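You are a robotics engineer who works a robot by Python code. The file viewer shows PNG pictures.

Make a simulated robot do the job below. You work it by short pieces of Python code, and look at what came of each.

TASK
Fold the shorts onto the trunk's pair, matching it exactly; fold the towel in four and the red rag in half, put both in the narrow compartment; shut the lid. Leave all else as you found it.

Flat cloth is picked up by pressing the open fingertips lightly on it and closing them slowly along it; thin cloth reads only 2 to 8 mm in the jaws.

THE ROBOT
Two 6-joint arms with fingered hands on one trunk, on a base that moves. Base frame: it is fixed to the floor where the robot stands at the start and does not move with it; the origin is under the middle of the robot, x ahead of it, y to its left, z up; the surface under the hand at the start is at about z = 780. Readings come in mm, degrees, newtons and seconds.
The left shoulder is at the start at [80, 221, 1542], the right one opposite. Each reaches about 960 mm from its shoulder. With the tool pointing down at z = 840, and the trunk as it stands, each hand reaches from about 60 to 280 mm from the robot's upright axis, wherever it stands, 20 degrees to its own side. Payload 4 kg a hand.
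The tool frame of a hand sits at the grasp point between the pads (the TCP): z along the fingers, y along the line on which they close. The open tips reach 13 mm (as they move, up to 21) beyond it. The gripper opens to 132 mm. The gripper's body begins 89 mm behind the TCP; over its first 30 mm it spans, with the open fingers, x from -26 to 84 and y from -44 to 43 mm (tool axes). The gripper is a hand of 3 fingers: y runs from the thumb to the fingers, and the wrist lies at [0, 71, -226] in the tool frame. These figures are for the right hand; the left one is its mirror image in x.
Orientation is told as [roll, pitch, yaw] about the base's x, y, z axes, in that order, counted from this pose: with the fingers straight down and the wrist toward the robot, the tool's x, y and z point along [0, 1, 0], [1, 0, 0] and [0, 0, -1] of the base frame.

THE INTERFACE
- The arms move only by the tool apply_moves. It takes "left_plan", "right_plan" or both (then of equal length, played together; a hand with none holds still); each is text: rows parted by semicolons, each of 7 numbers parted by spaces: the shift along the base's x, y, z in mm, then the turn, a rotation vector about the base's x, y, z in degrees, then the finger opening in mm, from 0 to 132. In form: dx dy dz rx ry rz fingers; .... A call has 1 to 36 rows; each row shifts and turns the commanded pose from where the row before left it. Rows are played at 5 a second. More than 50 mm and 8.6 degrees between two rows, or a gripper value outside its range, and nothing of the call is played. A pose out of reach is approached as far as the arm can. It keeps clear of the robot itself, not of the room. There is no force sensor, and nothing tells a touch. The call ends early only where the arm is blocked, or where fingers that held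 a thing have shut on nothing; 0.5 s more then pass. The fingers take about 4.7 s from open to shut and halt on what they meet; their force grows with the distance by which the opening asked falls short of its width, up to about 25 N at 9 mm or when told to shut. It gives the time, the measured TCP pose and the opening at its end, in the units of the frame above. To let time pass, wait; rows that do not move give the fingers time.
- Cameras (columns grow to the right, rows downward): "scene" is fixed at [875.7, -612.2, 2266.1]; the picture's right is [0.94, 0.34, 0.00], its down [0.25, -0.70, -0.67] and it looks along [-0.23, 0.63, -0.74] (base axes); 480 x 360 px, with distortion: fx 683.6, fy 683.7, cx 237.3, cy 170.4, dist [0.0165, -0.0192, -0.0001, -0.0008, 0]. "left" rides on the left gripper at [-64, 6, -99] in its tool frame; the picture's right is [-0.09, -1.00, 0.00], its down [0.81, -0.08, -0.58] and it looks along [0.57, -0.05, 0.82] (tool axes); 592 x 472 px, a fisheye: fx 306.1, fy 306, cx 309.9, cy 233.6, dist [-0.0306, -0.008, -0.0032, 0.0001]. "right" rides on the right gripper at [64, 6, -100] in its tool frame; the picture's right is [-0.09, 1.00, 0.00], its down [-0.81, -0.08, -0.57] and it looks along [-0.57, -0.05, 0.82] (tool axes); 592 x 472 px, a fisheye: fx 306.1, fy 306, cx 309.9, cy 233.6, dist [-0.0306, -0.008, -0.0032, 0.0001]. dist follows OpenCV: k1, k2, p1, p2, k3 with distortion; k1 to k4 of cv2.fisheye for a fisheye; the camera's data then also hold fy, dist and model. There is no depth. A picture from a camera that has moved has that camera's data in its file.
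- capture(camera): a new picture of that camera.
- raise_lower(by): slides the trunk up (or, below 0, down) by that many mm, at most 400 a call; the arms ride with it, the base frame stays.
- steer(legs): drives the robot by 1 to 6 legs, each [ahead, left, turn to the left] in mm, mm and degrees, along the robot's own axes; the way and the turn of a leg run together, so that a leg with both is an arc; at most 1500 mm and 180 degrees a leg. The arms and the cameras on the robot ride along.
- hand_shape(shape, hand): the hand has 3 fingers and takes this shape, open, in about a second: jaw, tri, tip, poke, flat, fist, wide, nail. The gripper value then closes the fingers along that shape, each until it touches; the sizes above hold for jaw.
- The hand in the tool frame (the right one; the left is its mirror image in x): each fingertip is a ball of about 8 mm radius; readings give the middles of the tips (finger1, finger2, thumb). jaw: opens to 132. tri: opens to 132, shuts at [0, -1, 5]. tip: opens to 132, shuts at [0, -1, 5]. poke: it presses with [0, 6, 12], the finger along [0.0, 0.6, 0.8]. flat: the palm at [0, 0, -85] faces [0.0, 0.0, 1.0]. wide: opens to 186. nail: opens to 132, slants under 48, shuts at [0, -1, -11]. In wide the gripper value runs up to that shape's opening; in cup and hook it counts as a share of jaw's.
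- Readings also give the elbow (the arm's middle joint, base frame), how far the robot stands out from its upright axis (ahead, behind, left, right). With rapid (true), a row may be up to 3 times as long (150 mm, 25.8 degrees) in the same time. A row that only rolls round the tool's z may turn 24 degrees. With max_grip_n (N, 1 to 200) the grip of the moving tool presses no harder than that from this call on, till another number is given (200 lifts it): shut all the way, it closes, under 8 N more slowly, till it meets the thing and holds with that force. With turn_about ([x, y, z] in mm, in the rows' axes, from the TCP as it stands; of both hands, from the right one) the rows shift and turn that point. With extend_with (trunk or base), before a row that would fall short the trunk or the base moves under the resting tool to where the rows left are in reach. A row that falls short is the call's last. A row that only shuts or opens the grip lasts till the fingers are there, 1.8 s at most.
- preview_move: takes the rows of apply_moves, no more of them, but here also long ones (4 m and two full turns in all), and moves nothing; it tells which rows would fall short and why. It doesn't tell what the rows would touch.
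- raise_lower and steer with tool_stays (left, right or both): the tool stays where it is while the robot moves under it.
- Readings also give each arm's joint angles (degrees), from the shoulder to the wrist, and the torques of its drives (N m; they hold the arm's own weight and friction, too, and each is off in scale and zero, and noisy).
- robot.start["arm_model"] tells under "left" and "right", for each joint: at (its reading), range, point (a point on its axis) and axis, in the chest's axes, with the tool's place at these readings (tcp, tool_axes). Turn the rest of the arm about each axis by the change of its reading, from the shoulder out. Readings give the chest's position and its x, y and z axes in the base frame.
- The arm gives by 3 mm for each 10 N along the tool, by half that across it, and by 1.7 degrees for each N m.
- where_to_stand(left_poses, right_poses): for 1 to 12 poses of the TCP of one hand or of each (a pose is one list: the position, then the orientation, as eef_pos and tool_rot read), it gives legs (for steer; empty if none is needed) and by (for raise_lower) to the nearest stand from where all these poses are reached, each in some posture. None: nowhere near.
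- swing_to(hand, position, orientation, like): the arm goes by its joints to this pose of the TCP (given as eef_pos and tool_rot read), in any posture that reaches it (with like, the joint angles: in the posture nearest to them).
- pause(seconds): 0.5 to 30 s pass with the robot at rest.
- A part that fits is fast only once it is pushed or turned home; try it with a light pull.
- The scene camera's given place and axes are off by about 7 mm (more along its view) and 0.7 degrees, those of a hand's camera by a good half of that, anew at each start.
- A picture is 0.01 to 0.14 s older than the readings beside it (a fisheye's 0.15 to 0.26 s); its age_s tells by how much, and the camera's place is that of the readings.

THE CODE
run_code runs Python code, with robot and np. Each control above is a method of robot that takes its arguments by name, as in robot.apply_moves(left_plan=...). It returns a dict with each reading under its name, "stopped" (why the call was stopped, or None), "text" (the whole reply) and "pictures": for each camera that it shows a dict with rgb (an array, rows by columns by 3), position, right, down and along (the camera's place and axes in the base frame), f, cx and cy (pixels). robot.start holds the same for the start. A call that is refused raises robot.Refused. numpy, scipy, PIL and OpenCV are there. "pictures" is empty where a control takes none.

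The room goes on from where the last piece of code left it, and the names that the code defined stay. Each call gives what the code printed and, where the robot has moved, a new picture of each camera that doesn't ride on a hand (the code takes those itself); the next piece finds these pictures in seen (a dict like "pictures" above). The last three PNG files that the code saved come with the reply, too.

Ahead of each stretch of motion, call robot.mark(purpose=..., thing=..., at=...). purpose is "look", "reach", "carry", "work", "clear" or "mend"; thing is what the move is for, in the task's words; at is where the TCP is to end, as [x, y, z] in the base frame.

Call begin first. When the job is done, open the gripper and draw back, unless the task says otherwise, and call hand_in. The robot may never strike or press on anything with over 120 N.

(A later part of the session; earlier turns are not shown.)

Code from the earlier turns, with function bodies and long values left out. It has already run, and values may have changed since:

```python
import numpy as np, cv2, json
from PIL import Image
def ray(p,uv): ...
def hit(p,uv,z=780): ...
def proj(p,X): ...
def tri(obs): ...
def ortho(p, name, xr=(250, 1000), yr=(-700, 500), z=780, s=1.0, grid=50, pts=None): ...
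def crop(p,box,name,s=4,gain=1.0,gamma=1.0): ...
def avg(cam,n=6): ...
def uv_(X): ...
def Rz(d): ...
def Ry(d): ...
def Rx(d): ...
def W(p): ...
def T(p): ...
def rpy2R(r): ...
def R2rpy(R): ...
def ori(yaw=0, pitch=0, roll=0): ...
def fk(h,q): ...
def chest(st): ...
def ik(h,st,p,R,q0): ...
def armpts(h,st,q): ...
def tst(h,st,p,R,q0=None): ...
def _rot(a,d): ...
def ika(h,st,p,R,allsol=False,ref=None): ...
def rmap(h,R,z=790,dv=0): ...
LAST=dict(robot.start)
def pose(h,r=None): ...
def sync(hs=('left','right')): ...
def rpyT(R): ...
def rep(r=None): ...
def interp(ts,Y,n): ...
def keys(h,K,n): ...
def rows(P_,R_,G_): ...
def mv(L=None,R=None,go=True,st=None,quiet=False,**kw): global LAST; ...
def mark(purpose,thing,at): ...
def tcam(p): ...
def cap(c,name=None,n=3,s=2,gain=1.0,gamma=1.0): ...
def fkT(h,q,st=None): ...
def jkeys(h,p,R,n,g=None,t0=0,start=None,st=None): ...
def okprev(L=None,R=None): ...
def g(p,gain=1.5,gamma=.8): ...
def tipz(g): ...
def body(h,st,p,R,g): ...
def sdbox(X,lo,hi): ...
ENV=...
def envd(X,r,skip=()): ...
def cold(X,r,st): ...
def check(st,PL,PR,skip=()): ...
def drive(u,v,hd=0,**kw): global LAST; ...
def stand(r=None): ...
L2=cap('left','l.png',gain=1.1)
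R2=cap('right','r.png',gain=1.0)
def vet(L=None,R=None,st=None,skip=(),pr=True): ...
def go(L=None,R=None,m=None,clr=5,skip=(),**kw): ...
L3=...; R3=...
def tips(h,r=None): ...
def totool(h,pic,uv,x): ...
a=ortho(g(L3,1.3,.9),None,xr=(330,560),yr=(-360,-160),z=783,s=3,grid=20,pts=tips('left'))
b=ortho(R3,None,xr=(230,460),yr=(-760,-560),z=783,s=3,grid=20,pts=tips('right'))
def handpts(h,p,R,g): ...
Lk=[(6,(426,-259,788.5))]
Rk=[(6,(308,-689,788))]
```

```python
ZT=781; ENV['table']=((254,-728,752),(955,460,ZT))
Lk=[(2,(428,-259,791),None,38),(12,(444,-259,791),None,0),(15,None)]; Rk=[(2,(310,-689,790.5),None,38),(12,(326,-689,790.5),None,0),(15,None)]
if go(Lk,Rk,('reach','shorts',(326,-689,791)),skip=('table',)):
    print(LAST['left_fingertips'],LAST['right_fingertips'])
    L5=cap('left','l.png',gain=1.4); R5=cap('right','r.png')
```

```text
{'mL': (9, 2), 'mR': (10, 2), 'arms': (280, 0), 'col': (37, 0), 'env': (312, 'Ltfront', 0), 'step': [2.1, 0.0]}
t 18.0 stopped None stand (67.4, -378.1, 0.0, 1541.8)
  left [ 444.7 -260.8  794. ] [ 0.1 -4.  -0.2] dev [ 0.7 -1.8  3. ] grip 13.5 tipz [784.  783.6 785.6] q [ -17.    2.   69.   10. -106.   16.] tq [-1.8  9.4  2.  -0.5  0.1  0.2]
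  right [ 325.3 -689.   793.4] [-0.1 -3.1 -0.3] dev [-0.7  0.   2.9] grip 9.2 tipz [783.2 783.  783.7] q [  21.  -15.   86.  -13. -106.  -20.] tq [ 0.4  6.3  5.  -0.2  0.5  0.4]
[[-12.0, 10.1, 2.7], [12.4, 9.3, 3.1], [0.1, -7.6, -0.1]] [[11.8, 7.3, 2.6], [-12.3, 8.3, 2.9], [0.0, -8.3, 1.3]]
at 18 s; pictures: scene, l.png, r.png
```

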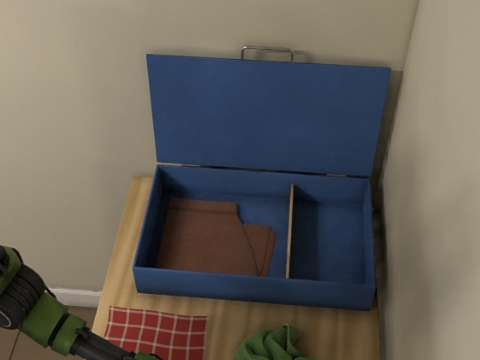

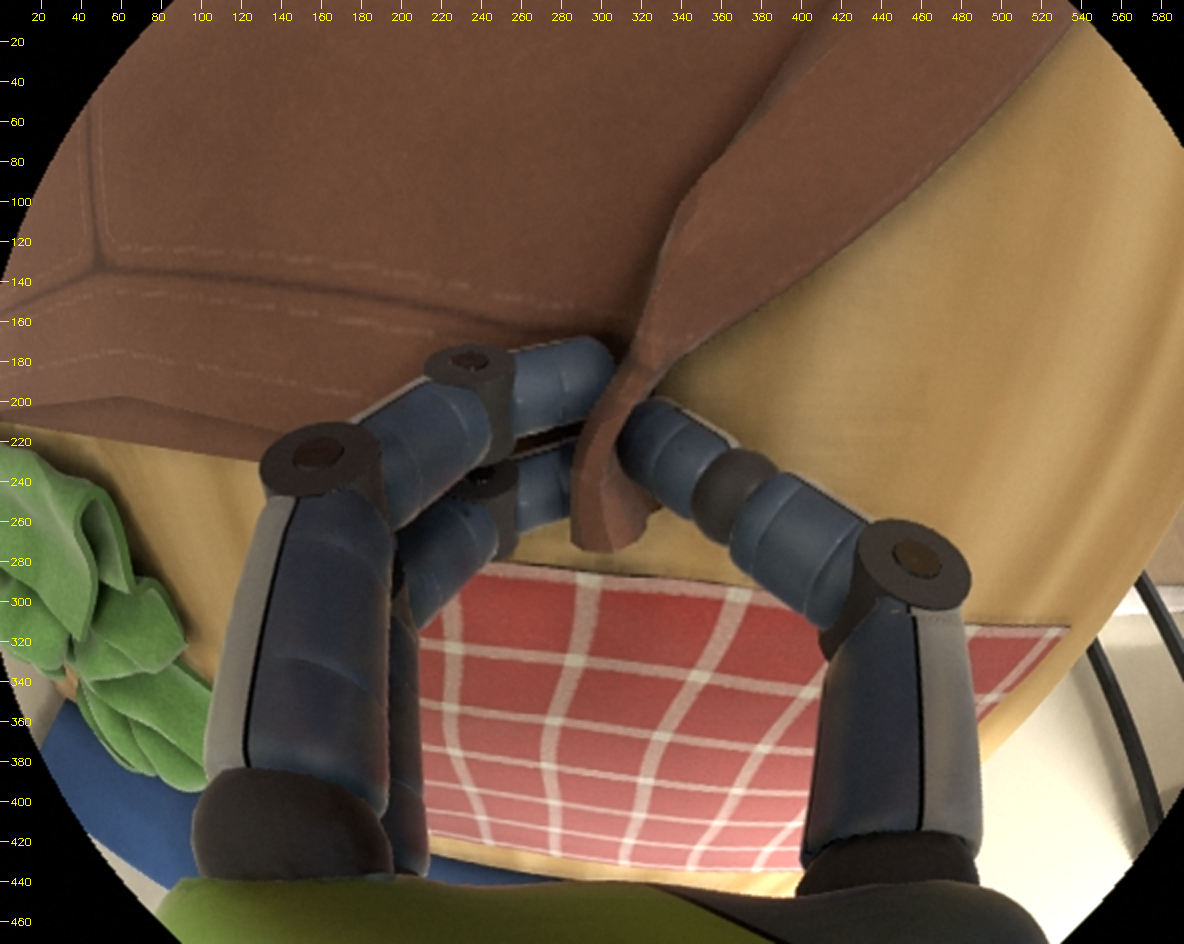

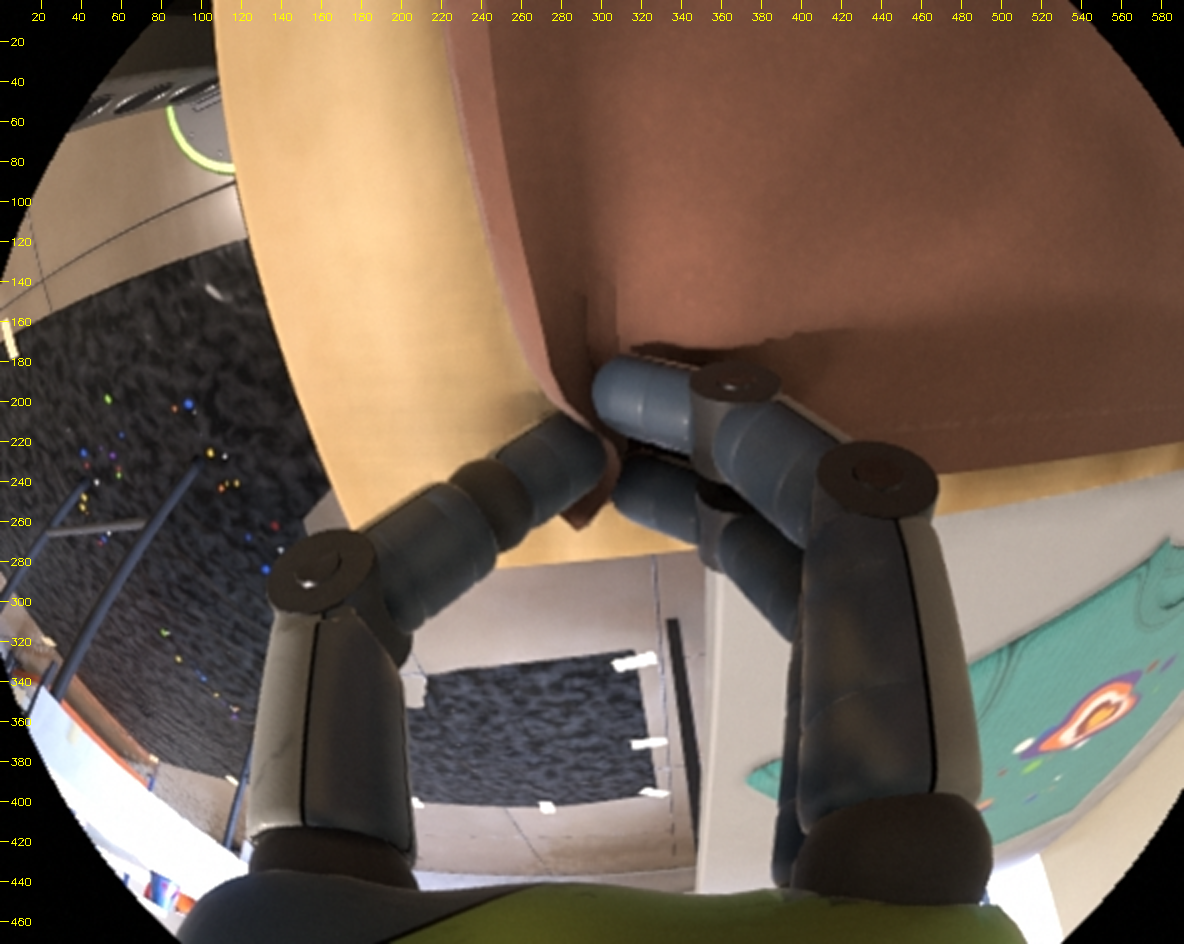

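```python
Lk=[(5,(462,-259,830),ori(0,-9)),(13,(510,-259,885),ori(0,-18))]
Rk=[(5,(375,-689,862),ori(0,-15)),(13,(510,-689,992),ori(0,-33))]
if go(Lk,Rk,('work','fold the shorts lengthwise',(510,-689,992)),skip=('table',)):
    L6=cap('left','l.png',gain=1.4); R6=cap('right','r.png')
```

```text
{'mL': (5, 8), 'mR': (3, 11), 'arms': (271, 8), 'col': (27, 5), 'env': (313, 'Ltfront', 0), 'step': [31.1, 3.2]}
t 21.8 stopped None stand (67.4, -378.1, 0.0, 1541.7)
  left [ 511.7 -260.3  886.3] [ -0.  -18.   -0.2] dev [ 1.7 -1.3  1.3] grip 10.6 tipz [878.5 877.9 876.6] q [ -16.   -1.   90.    6. -110.   17.] tq [-1.   9.   3.  -0.2 -0.2  0. ]
  right [ 510.5 -689.6  993.7] [  0.1 -33.2  -0.3] dev [ 0.5 -0.6  1.7] grip 8.2 tipz [987.5 987.9 981.9] q [  17.  -10.  116.   -2. -112.  -18.] tq [ 0.6  8.4  7.5 -0.1  0.6  0.3]
at 22 s; pictures: scene, l.png, r.png
```

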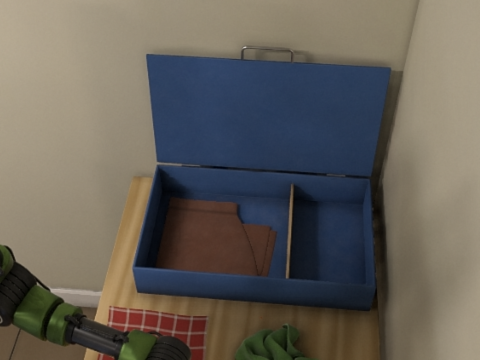

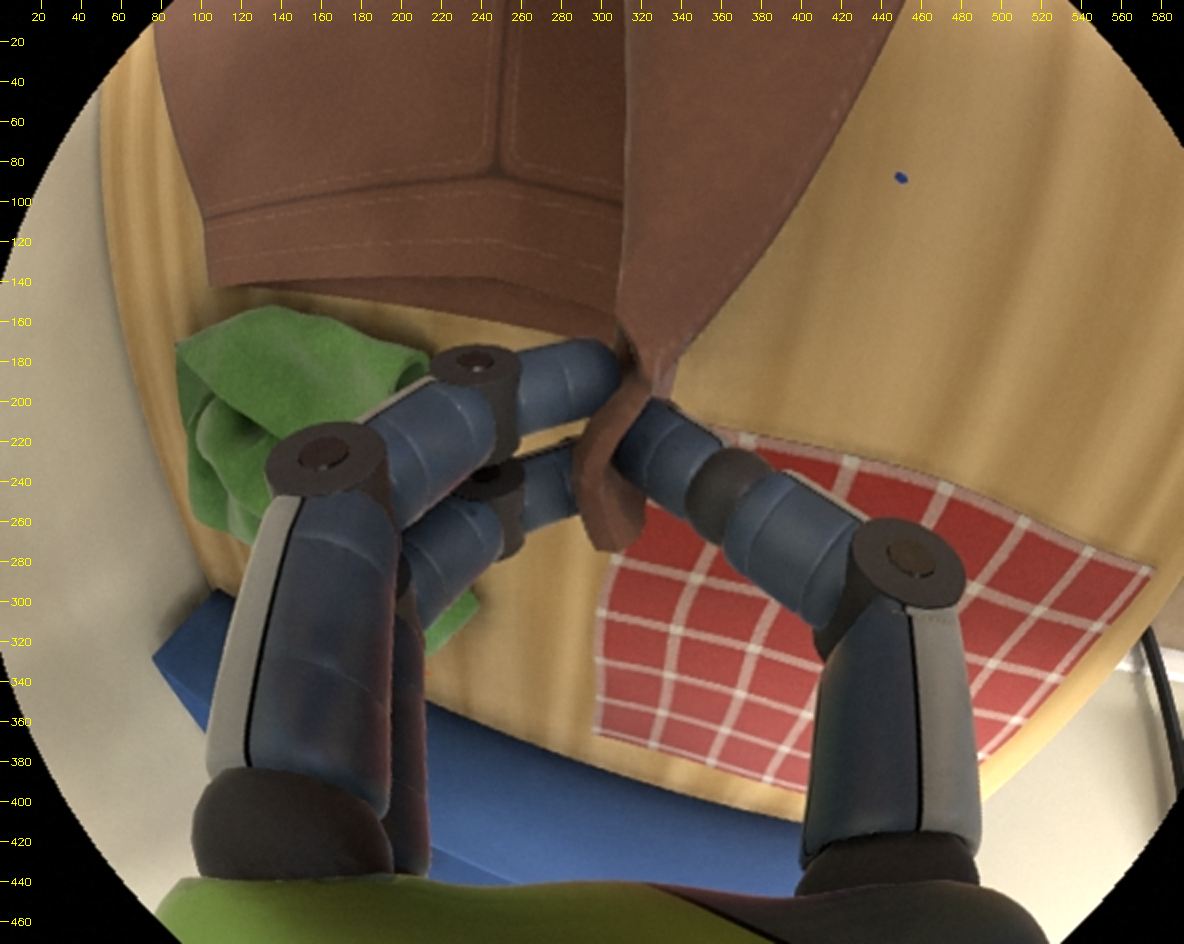

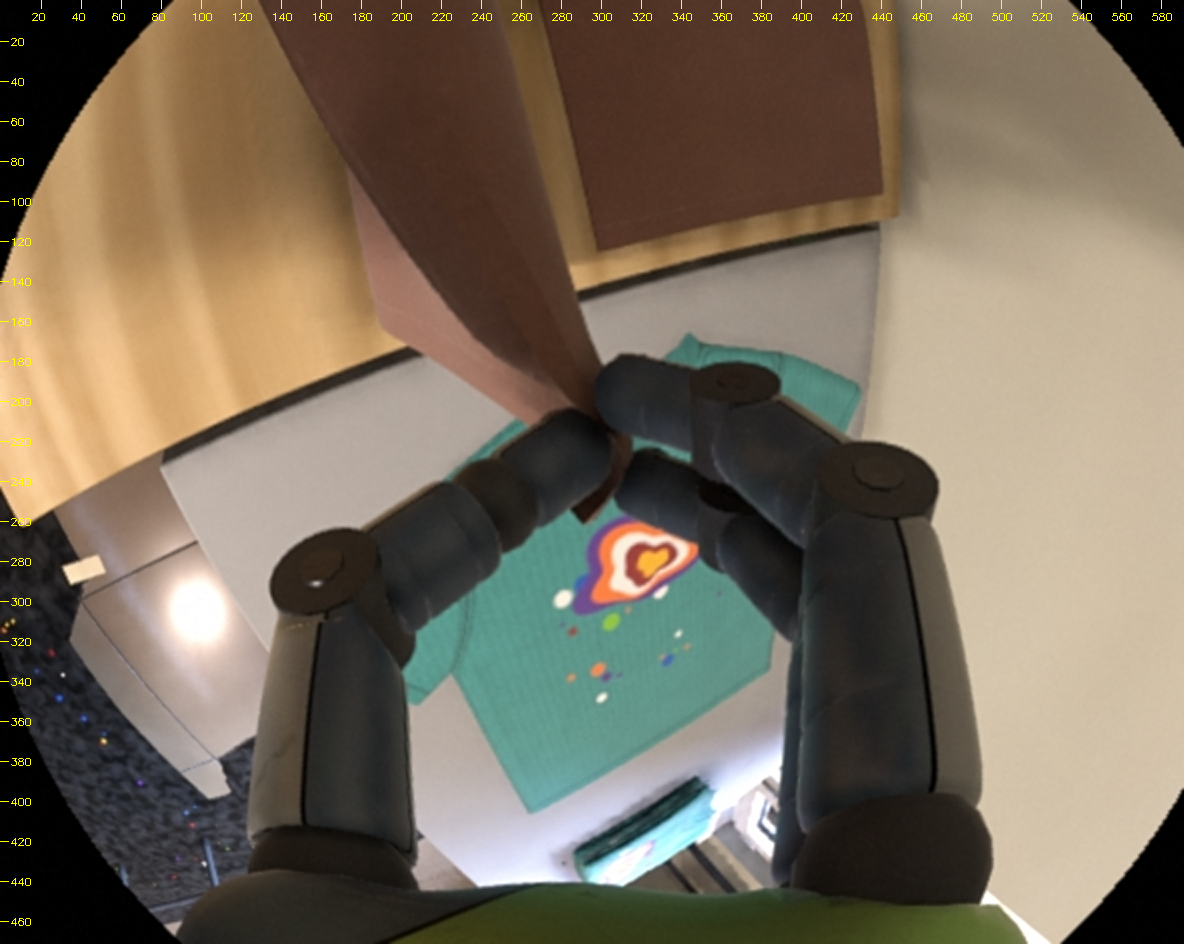

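```python
print('far hem outer',hit(R6,[(441,96)],785).round(1),'inner',hit(R6,[(298,125)],785).round(1),'far waist',hit(L6,[(104,143),(101,108)],788).round(1),'seam',hit(L6,[(247,87),(250,5)],784).round(1))
print('table back right',hit(R6,[(449,107),(449,10)],781).round(1),'dot',hit(L6,[(450,88)],781).round(1))
mark('work','fold the shorts lengthwise',(690,-689,992))
drive(248,-375,0)
L7=cap('left','l.png',gain=1.4); R7=cap('right','r.png',gain=1.3)
```

```text
far hem outer [[ 910.3 -709.6  785. ]] inner [[ 628.2 -712.2  785. ]] far waist [[ 779.9 -233.5  788. ]
 [ 777.2 -274.5  788. ]] seam [[ 595.3 -293.3  784. ]
 [ 597.1 -356.7  784. ]]
table back right [[ 944.7 -733.6  781. ]
 [ 951.8 -546.6  781. ]] dot [[ 458.5 -315.2  781. ]]
t 24.4 stopped None stand (250.2, -375.4, -0.5, 1541.7)
  left [ 691.7 -257.   886.7] [ -0.  -18.   -0.3] dev [-2.2  3.2  1.7] grip 10.6 tipz [878.9 878.3 877. ] q [ -16.   -1.   90.    6. -110.   17.] tq [-2.4 10.7  3.3 -0.2 -0.3  0. ]
  right [ 689.9 -687.2  994.1] [  0.1 -33.2  -0.4] dev [-0.2  3.   2.1] grip 8.2 tipz [987.9 988.3 982.3] q [  17.  -10.  116.   -2. -112.  -18.] tq [ 0.3  9.2  7.2 -0.1  0.6  0.4]
at 25 s; pictures: scene, l.png, r.png
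```

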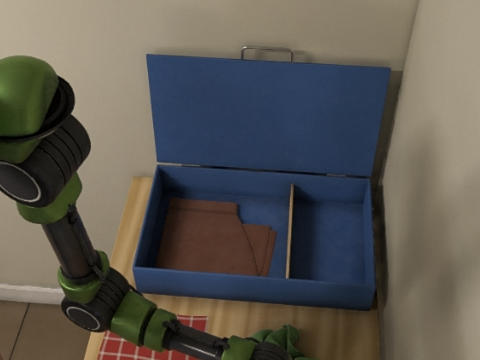

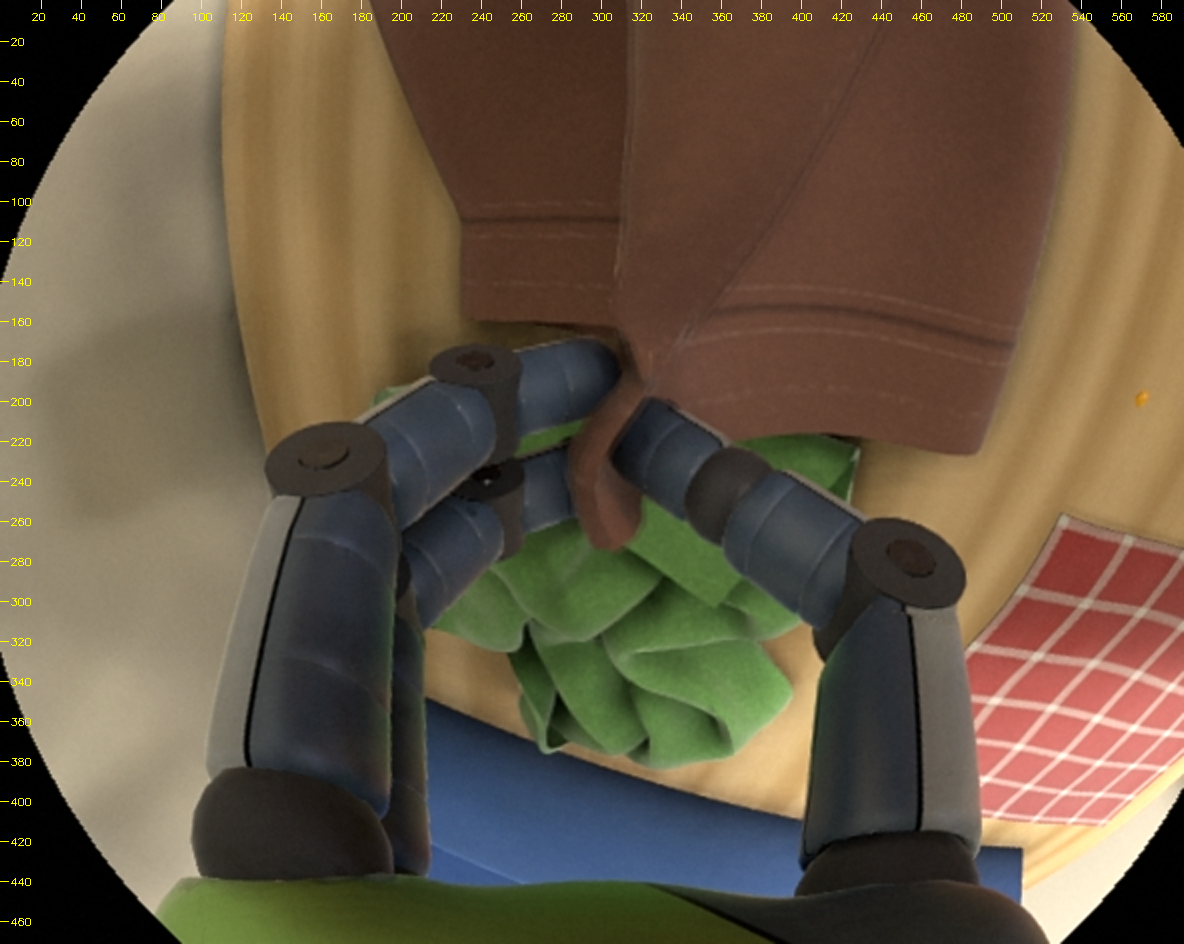

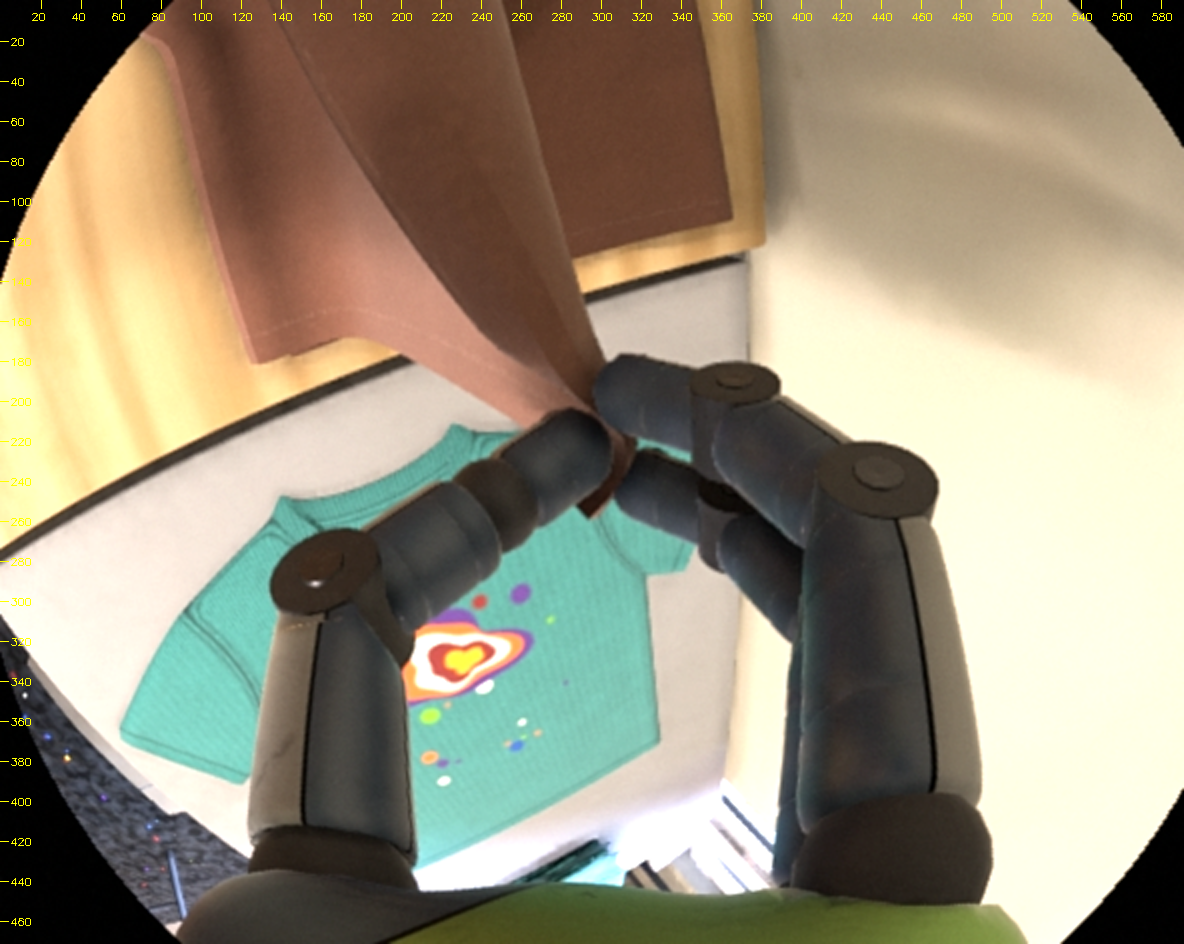

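```python
sync()
print('far hem outer',tri([(R6,(441,96)),(R7,(365.5,108))]),'table corner',tri([(R6,(449,107)),(R7,(381,121))]))
print('far waist',tri([(L6,(104,143)),(L7,(232,159))]),tri([(L6,(101,108)),(L7,(229,108))]))
print('rag corner now',hit(L7,[(531,257)],783).round(1),hit(L2,[(479.5,172)],783).round(1), 'trunk corner',hit(L6,[(108,294)],781).round(1),hit(L2,[(196,184)],781).round(1))
a=ortho(g(L7,1.3,.9),None,xr=(520,970),yr=(-420,-160),z=786,s=2,grid=20); b=ortho(R7,None,xr=(520,970),yr=(-780,-450),z=786,s=2,grid=20)
Image.fromarray(np.hstack([a,b])).save('o1.png')
```

```text
far hem outer (array([ 916.2, -709.8,  780.9]), [0.9, 0.9]) table corner (array([ 945.5, -733.2,  780.3]), [0.7, 0.7])
far waist (array([ 791. , -229.7,  780.8]), [0.3, 0.3]) (array([ 797.4, -270.8,  774.6]), [0.2, 0.2])
rag corner now [[ 535.7 -210.1  783. ]] [[ 531.5 -207.8  783. ]] trunk corner [[921.7  78.  781. ]] [[930.3  83.3 781. ]]
at 25 s; pictures: o1.png
```

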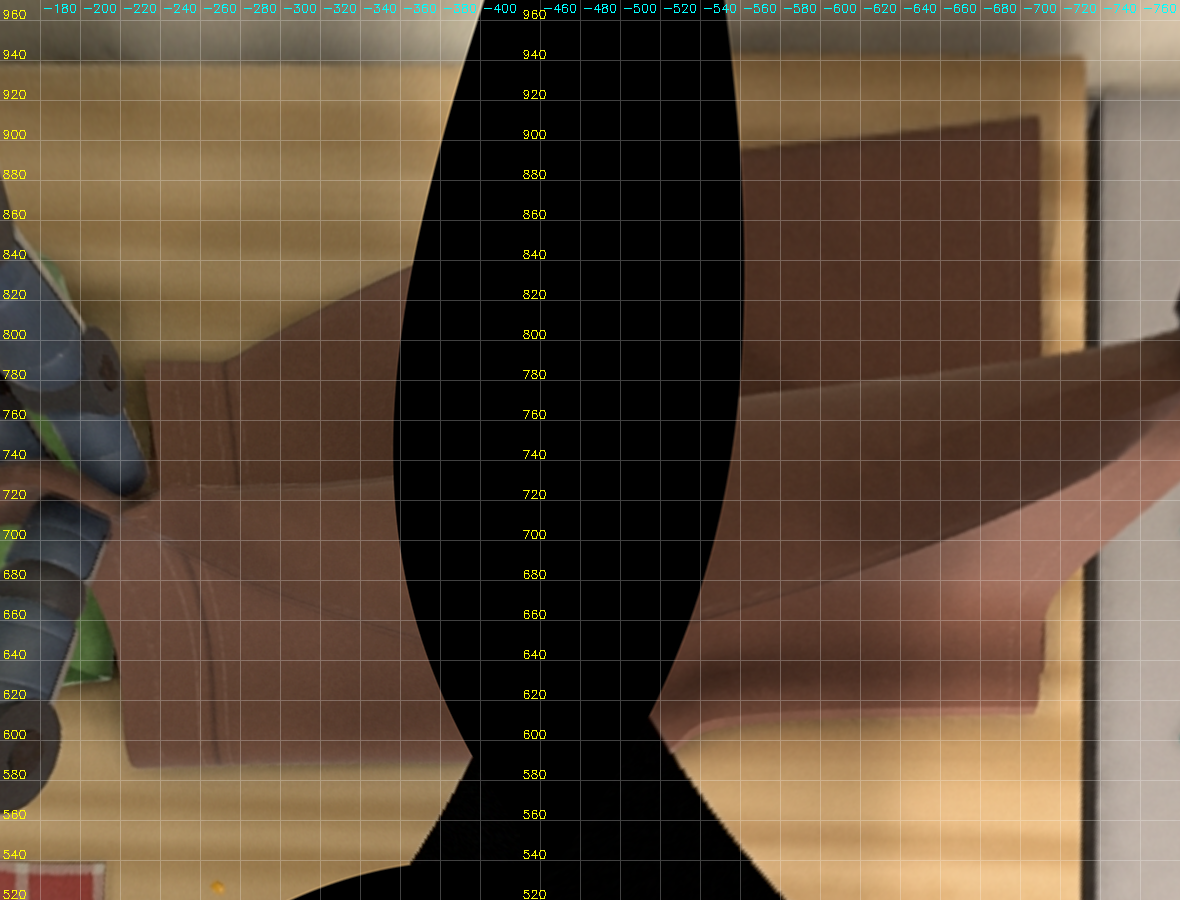

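```python
Lk=[(6,(724,-258,848),ori(0,-13)),(14,(748,-258,808),ori(0,-8))]
Rk=[(6,(792,-686,905),ori(0,-30)),(14,(865,-685,808),ori(0,-29))]
if go(Lk,Rk,('work','fold the shorts lengthwise',(865,-685,808))):
    L8=cap('left','l.png',gain=1.5); R8=cap('right','r.png',gain=1.5)
    a=ortho(g(L8,1.3,.9),None,xr=(520,970),yr=(-420,-160),z=788,s=2,grid=20); b=ortho(g(R8,1.3,.9),None,xr=(520,970),yr=(-780,-450),z=786,s=2,grid=20)
    Image.fromarray(np.hstack([a,b])).save('o1.png')
```

```text
{'mL': (5, 0), 'mR': (3, 0), 'arms': (262, 6), 'col': (77, 0), 'env': (11, 'Rtable', 14), 'step': [30.1, 1.1]}
t 27.9 stopped None stand (250.2, -375.4, -0.5, 1541.7)
  left [ 748.8 -258.2  807.3] [-0.1 -8.3 -0. ] dev [ 0.8 -0.2 -0.7] grip 10.6 tipz [797.9 797.5 798.5] q [ -13.   19.   50.    7. -100.   12.] tq [-1.6 15.4  3.  -0.3 -0.4  0.1]
  right [ 866.  -685.3  807.2] [ -0.1 -29.3   0.1] dev [ 1.  -0.3 -0.8] grip 8.2 tipz [800.5 800.4 795.7] q [ 10.  26.  38.  -2. -75. -10.] tq [ 0.8 20.1  5.5 -0.1  0.7  0.4]
at 28 s; pictures: scene, l.png, r.png, o1.png
```

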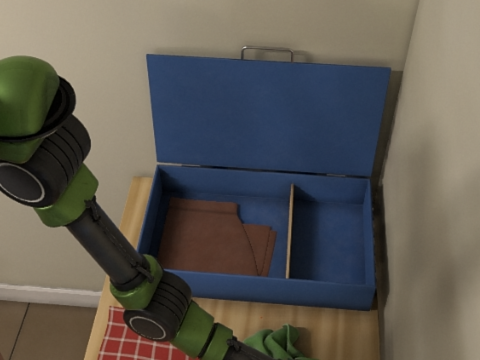

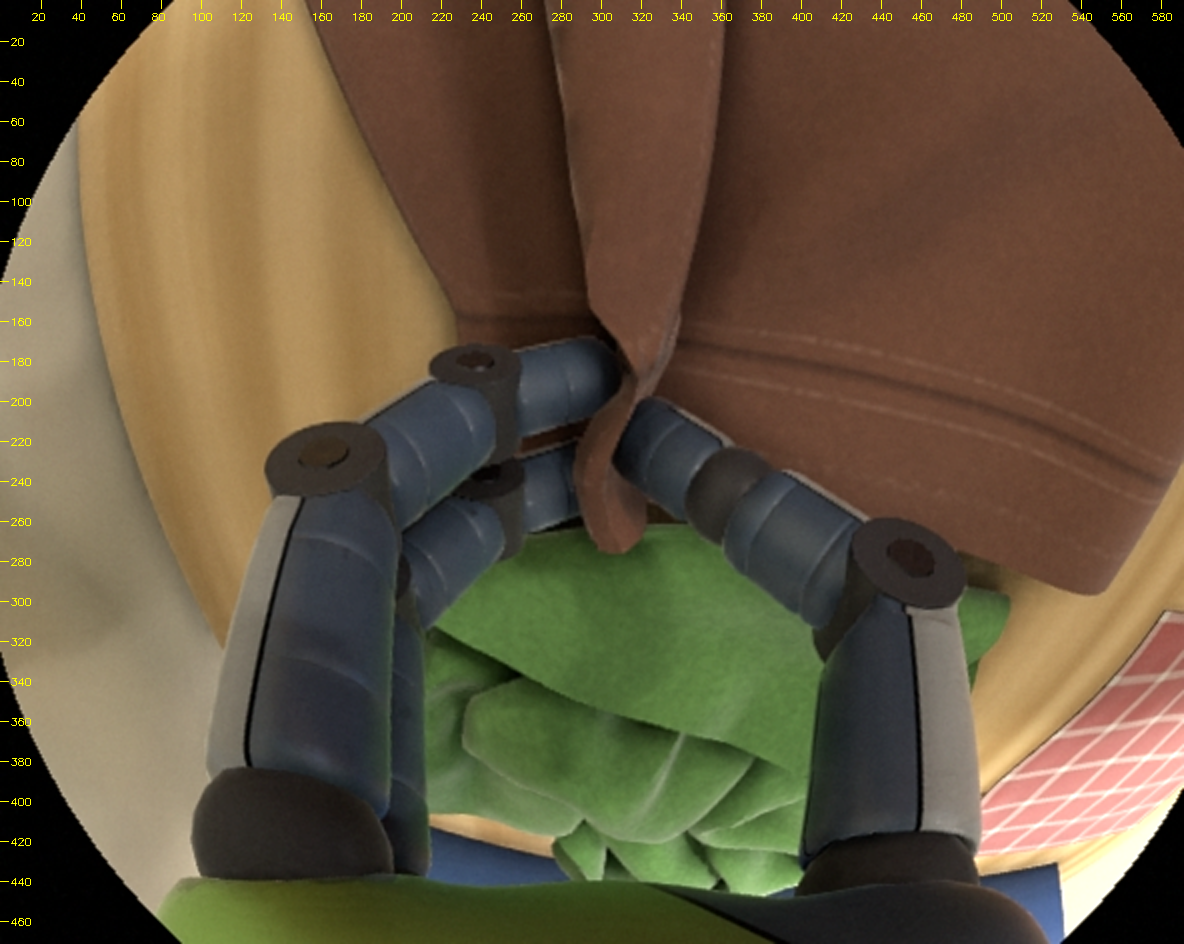

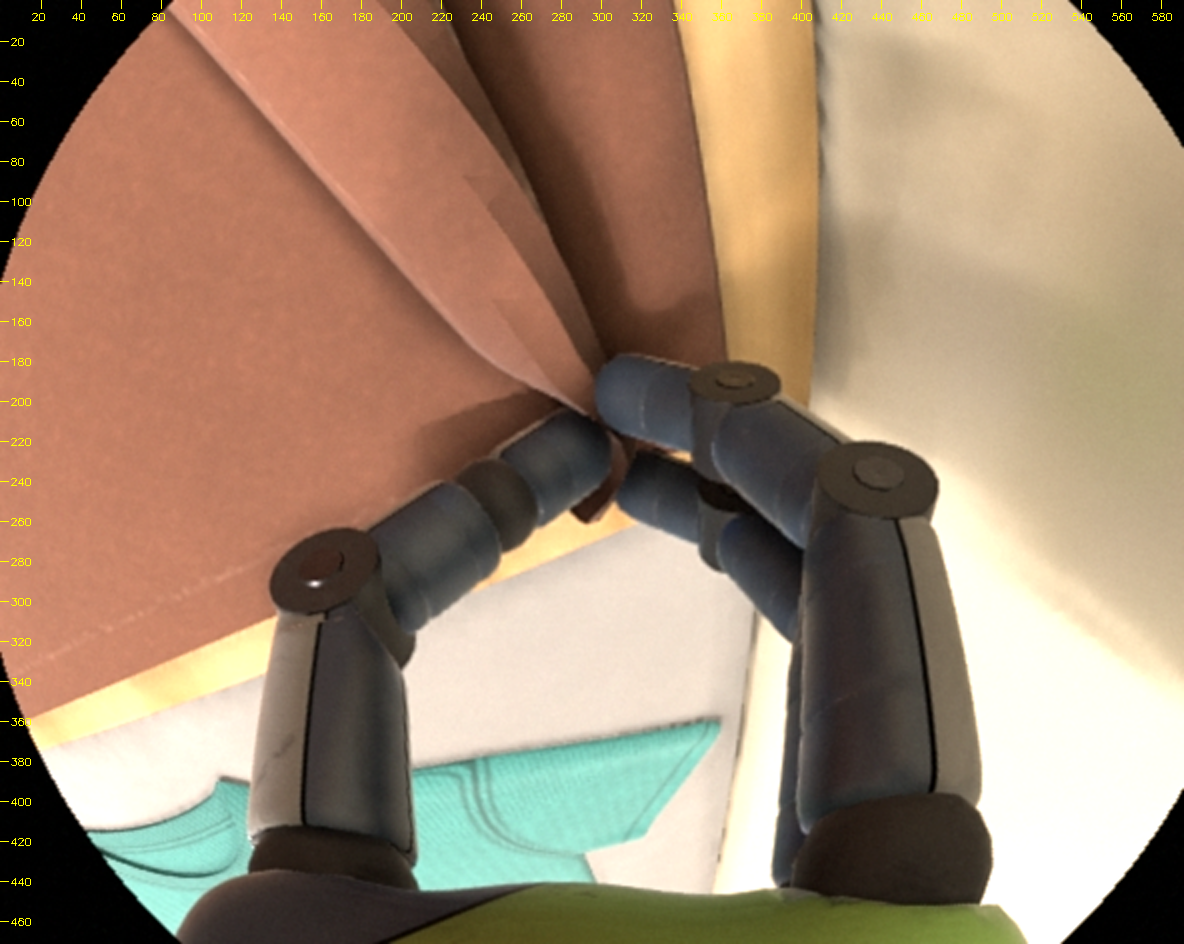

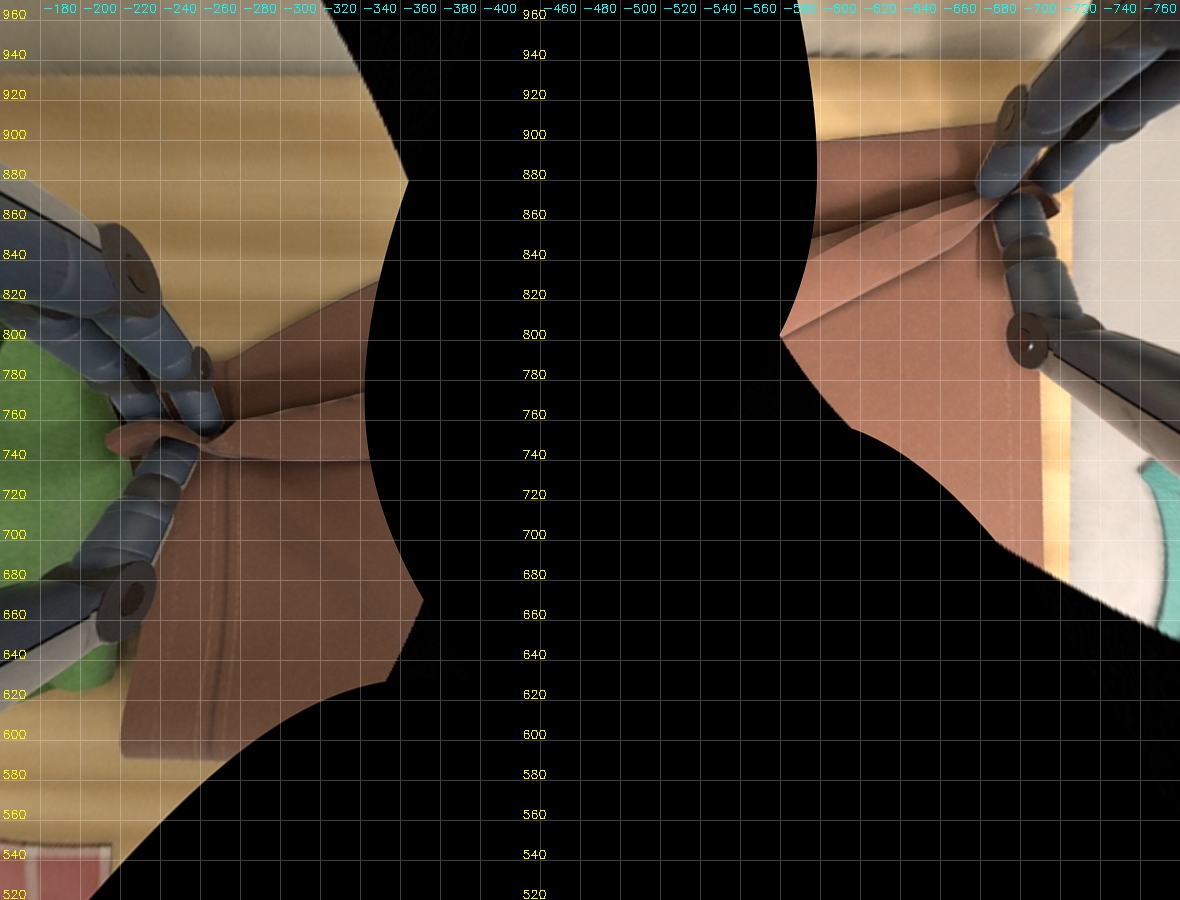

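```python
Lk=[(2,(751,-258,808),None,18),(6,(764,-258,809),None,38)]
Rk=[(2,(868,-685,809),None,16),(6,(880,-685,814),None,34)]
if go(Lk,Rk,('work','fold the shorts lengthwise',(880,-685,814))):
    L8=cap('left','l.png',gain=1.5); R8=cap('right','r.png',gain=1.2)
```

```text
{'mL': (15, 0), 'mR': (41, 0), 'arms': (265, 5), 'col': (149, 0), 'env': (9, 'Rtable', 2), 'step': [4.4, 0.0]}
t 30.4 stopped None stand (250.2, -375.4, -0.5, 1541.7)
  left [ 765.1 -258.6  808.2] [-0.1 -8.2 -0. ] dev [ 1.1 -0.6 -0.8] grip 36.6 tipz [797.8 798.2 792. ] q [-12.  23.  45.   7. -98.  12.] tq [-2.2 17.5  2.   0.  -0.5  0. ]
  right [ 881.1 -685.5  813.1] [ -0.1 -29.3   0.1] dev [ 1.1 -0.5 -0.9] grip 33.3 tipz [813.3 812.3 789.4] q [ 10.  30.  33.  -2. -73. -10.] tq [ 0.9 19.6  5.9 -0.1  0.3  0.3]
at 30 s; pictures: scene, l.png, r.png
```

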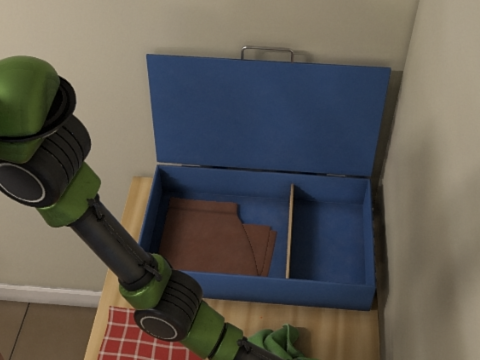

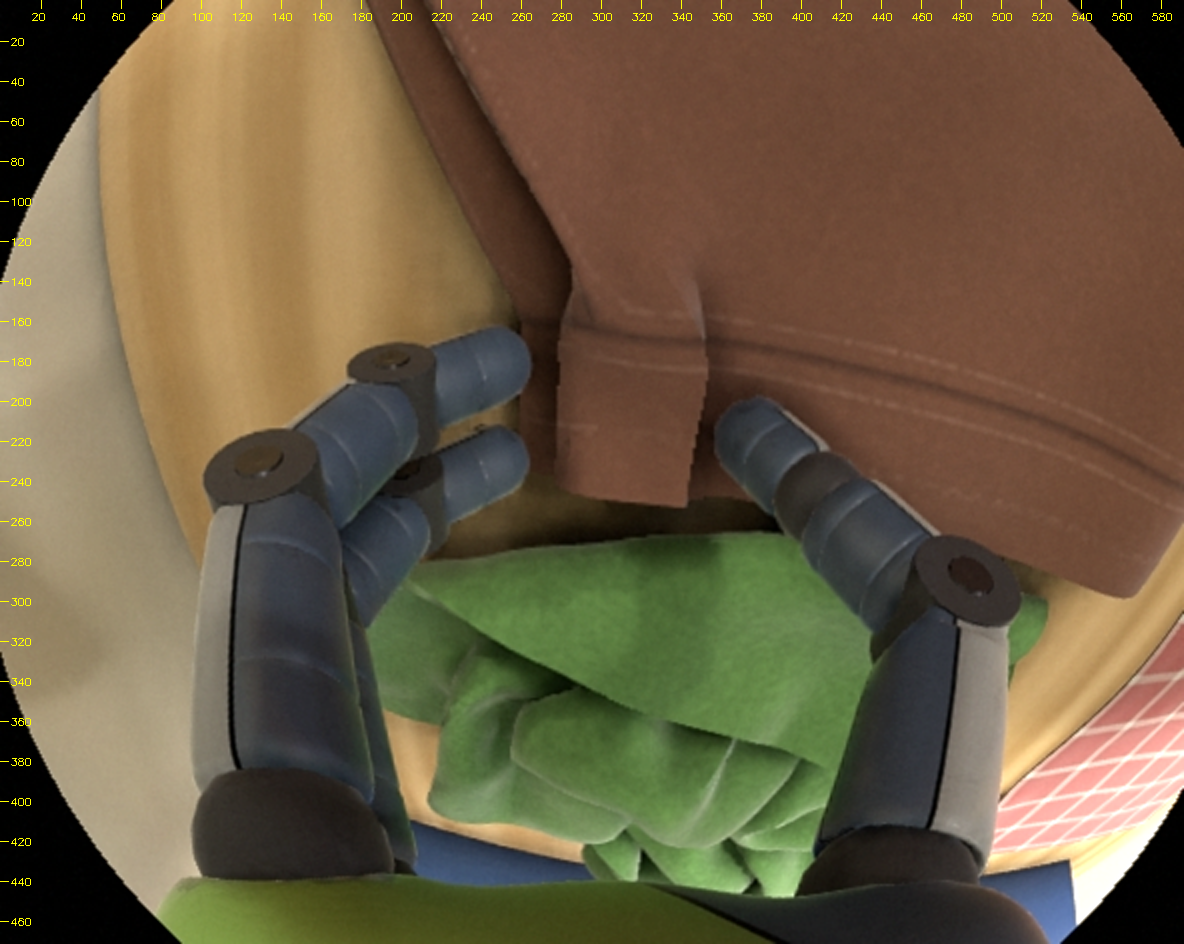

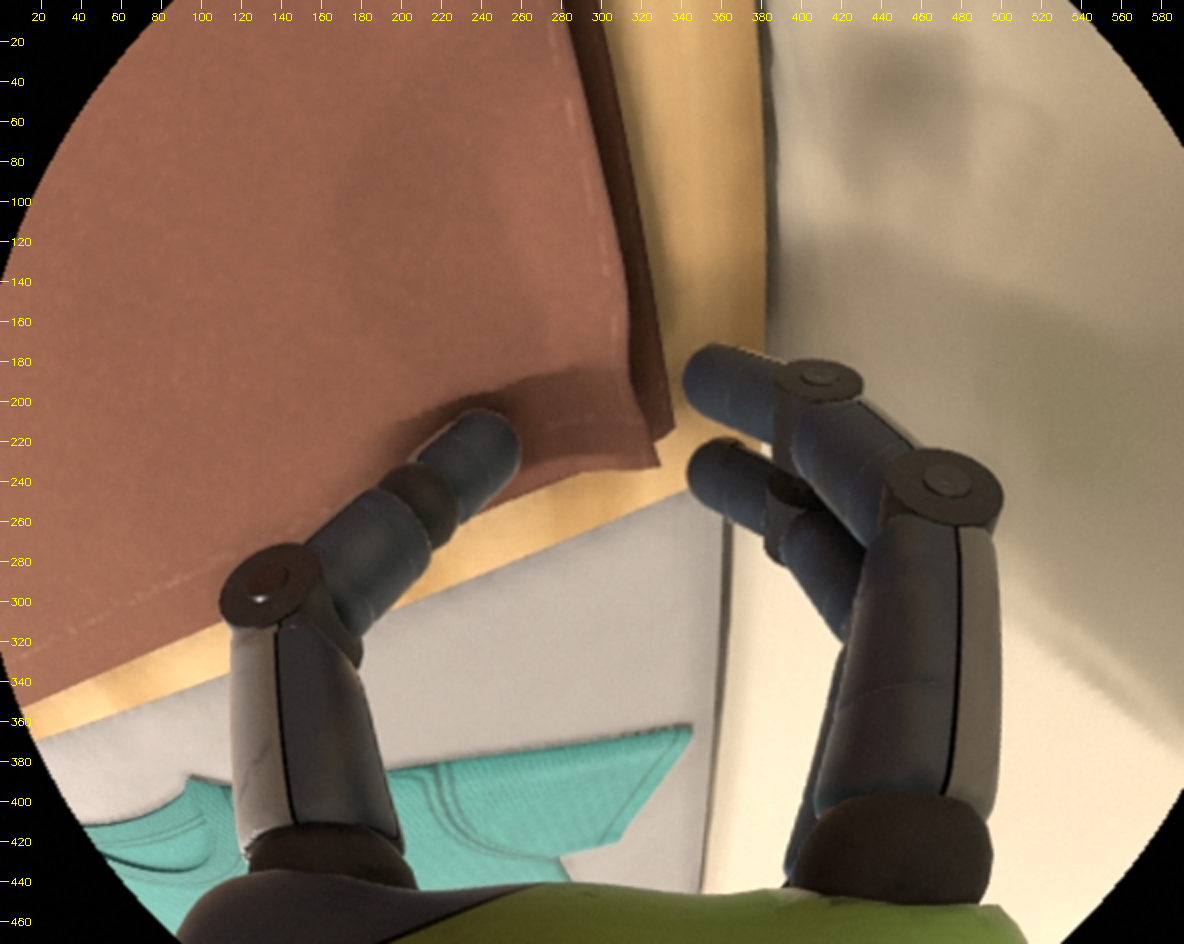

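```python
Lk=[(4,(760,-268,850),ori(8,-12),44),(12,(690,-410,895),ori(58,0)@np.eye(3),54),(20,(637,-509,885),ori(90),58)]
Rk=[(4,(868,-680,855),ori(-8,-29),40),(12,(848,-585,890),Ry(-14)@ori(-58),52),(20,(850,-509,885),ori(-90),58)]
Lk[1]=(12,(690,-410,895),Ry(-8)@ori(58),54)
if go(Lk,Rk,('reach','shorts',(850,-509,885)),clr=3):
    L9=cap('left','l.png',gain=1.5); R9=cap('right','r.png',gain=1.2)
    a=ortho(g(L9,1.3,.9),None,xr=(520,970),yr=(-760,-200),z=790,s=1.3,grid=50,pts=tips('left')); b=ortho(g(R9,1.3,.9),None,xr=(520,970),yr=(-760,-200),z=790,s=1.3,grid=50,pts=tips('right'))
    Image.fromarray(np.hstack([a,b])).save('o1.png')
```

```text
{'mL': (10, 4), 'mR': (19, 9), 'arms': (67, 20), 'col': (119, 19), 'env': (9, 'Rtable', 0), 'step': [25.7, 8.1]}
t 34.9 stopped None stand (250.2, -375.4, -0.5, 1541.7)
  left [ 637.7 -510.3  884.5] [ 0.1  0.1 90. ] dev [ 0.7 -1.3 -0.5] grip 56.8 tipz [871.7 870.6 872.4] q [-43.   6.  80.  33. -60. 123.] tq [-1.8 12.2  4.8  0.3  0.2 -0.1]
  right [ 851.2 -509.8  885.3] [ -0.2   0.2 -90. ] dev [ 1.2 -0.8  0.3] grip 56.8 tipz [872.1 871.3 874. ] q [ -2.  25.  54.  41. -80.  84.] tq [ 0.3 19.1  7.1  0.5  0.2  0.4]
at 35 s; pictures: scene, l.png, r.png, o1.png
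```

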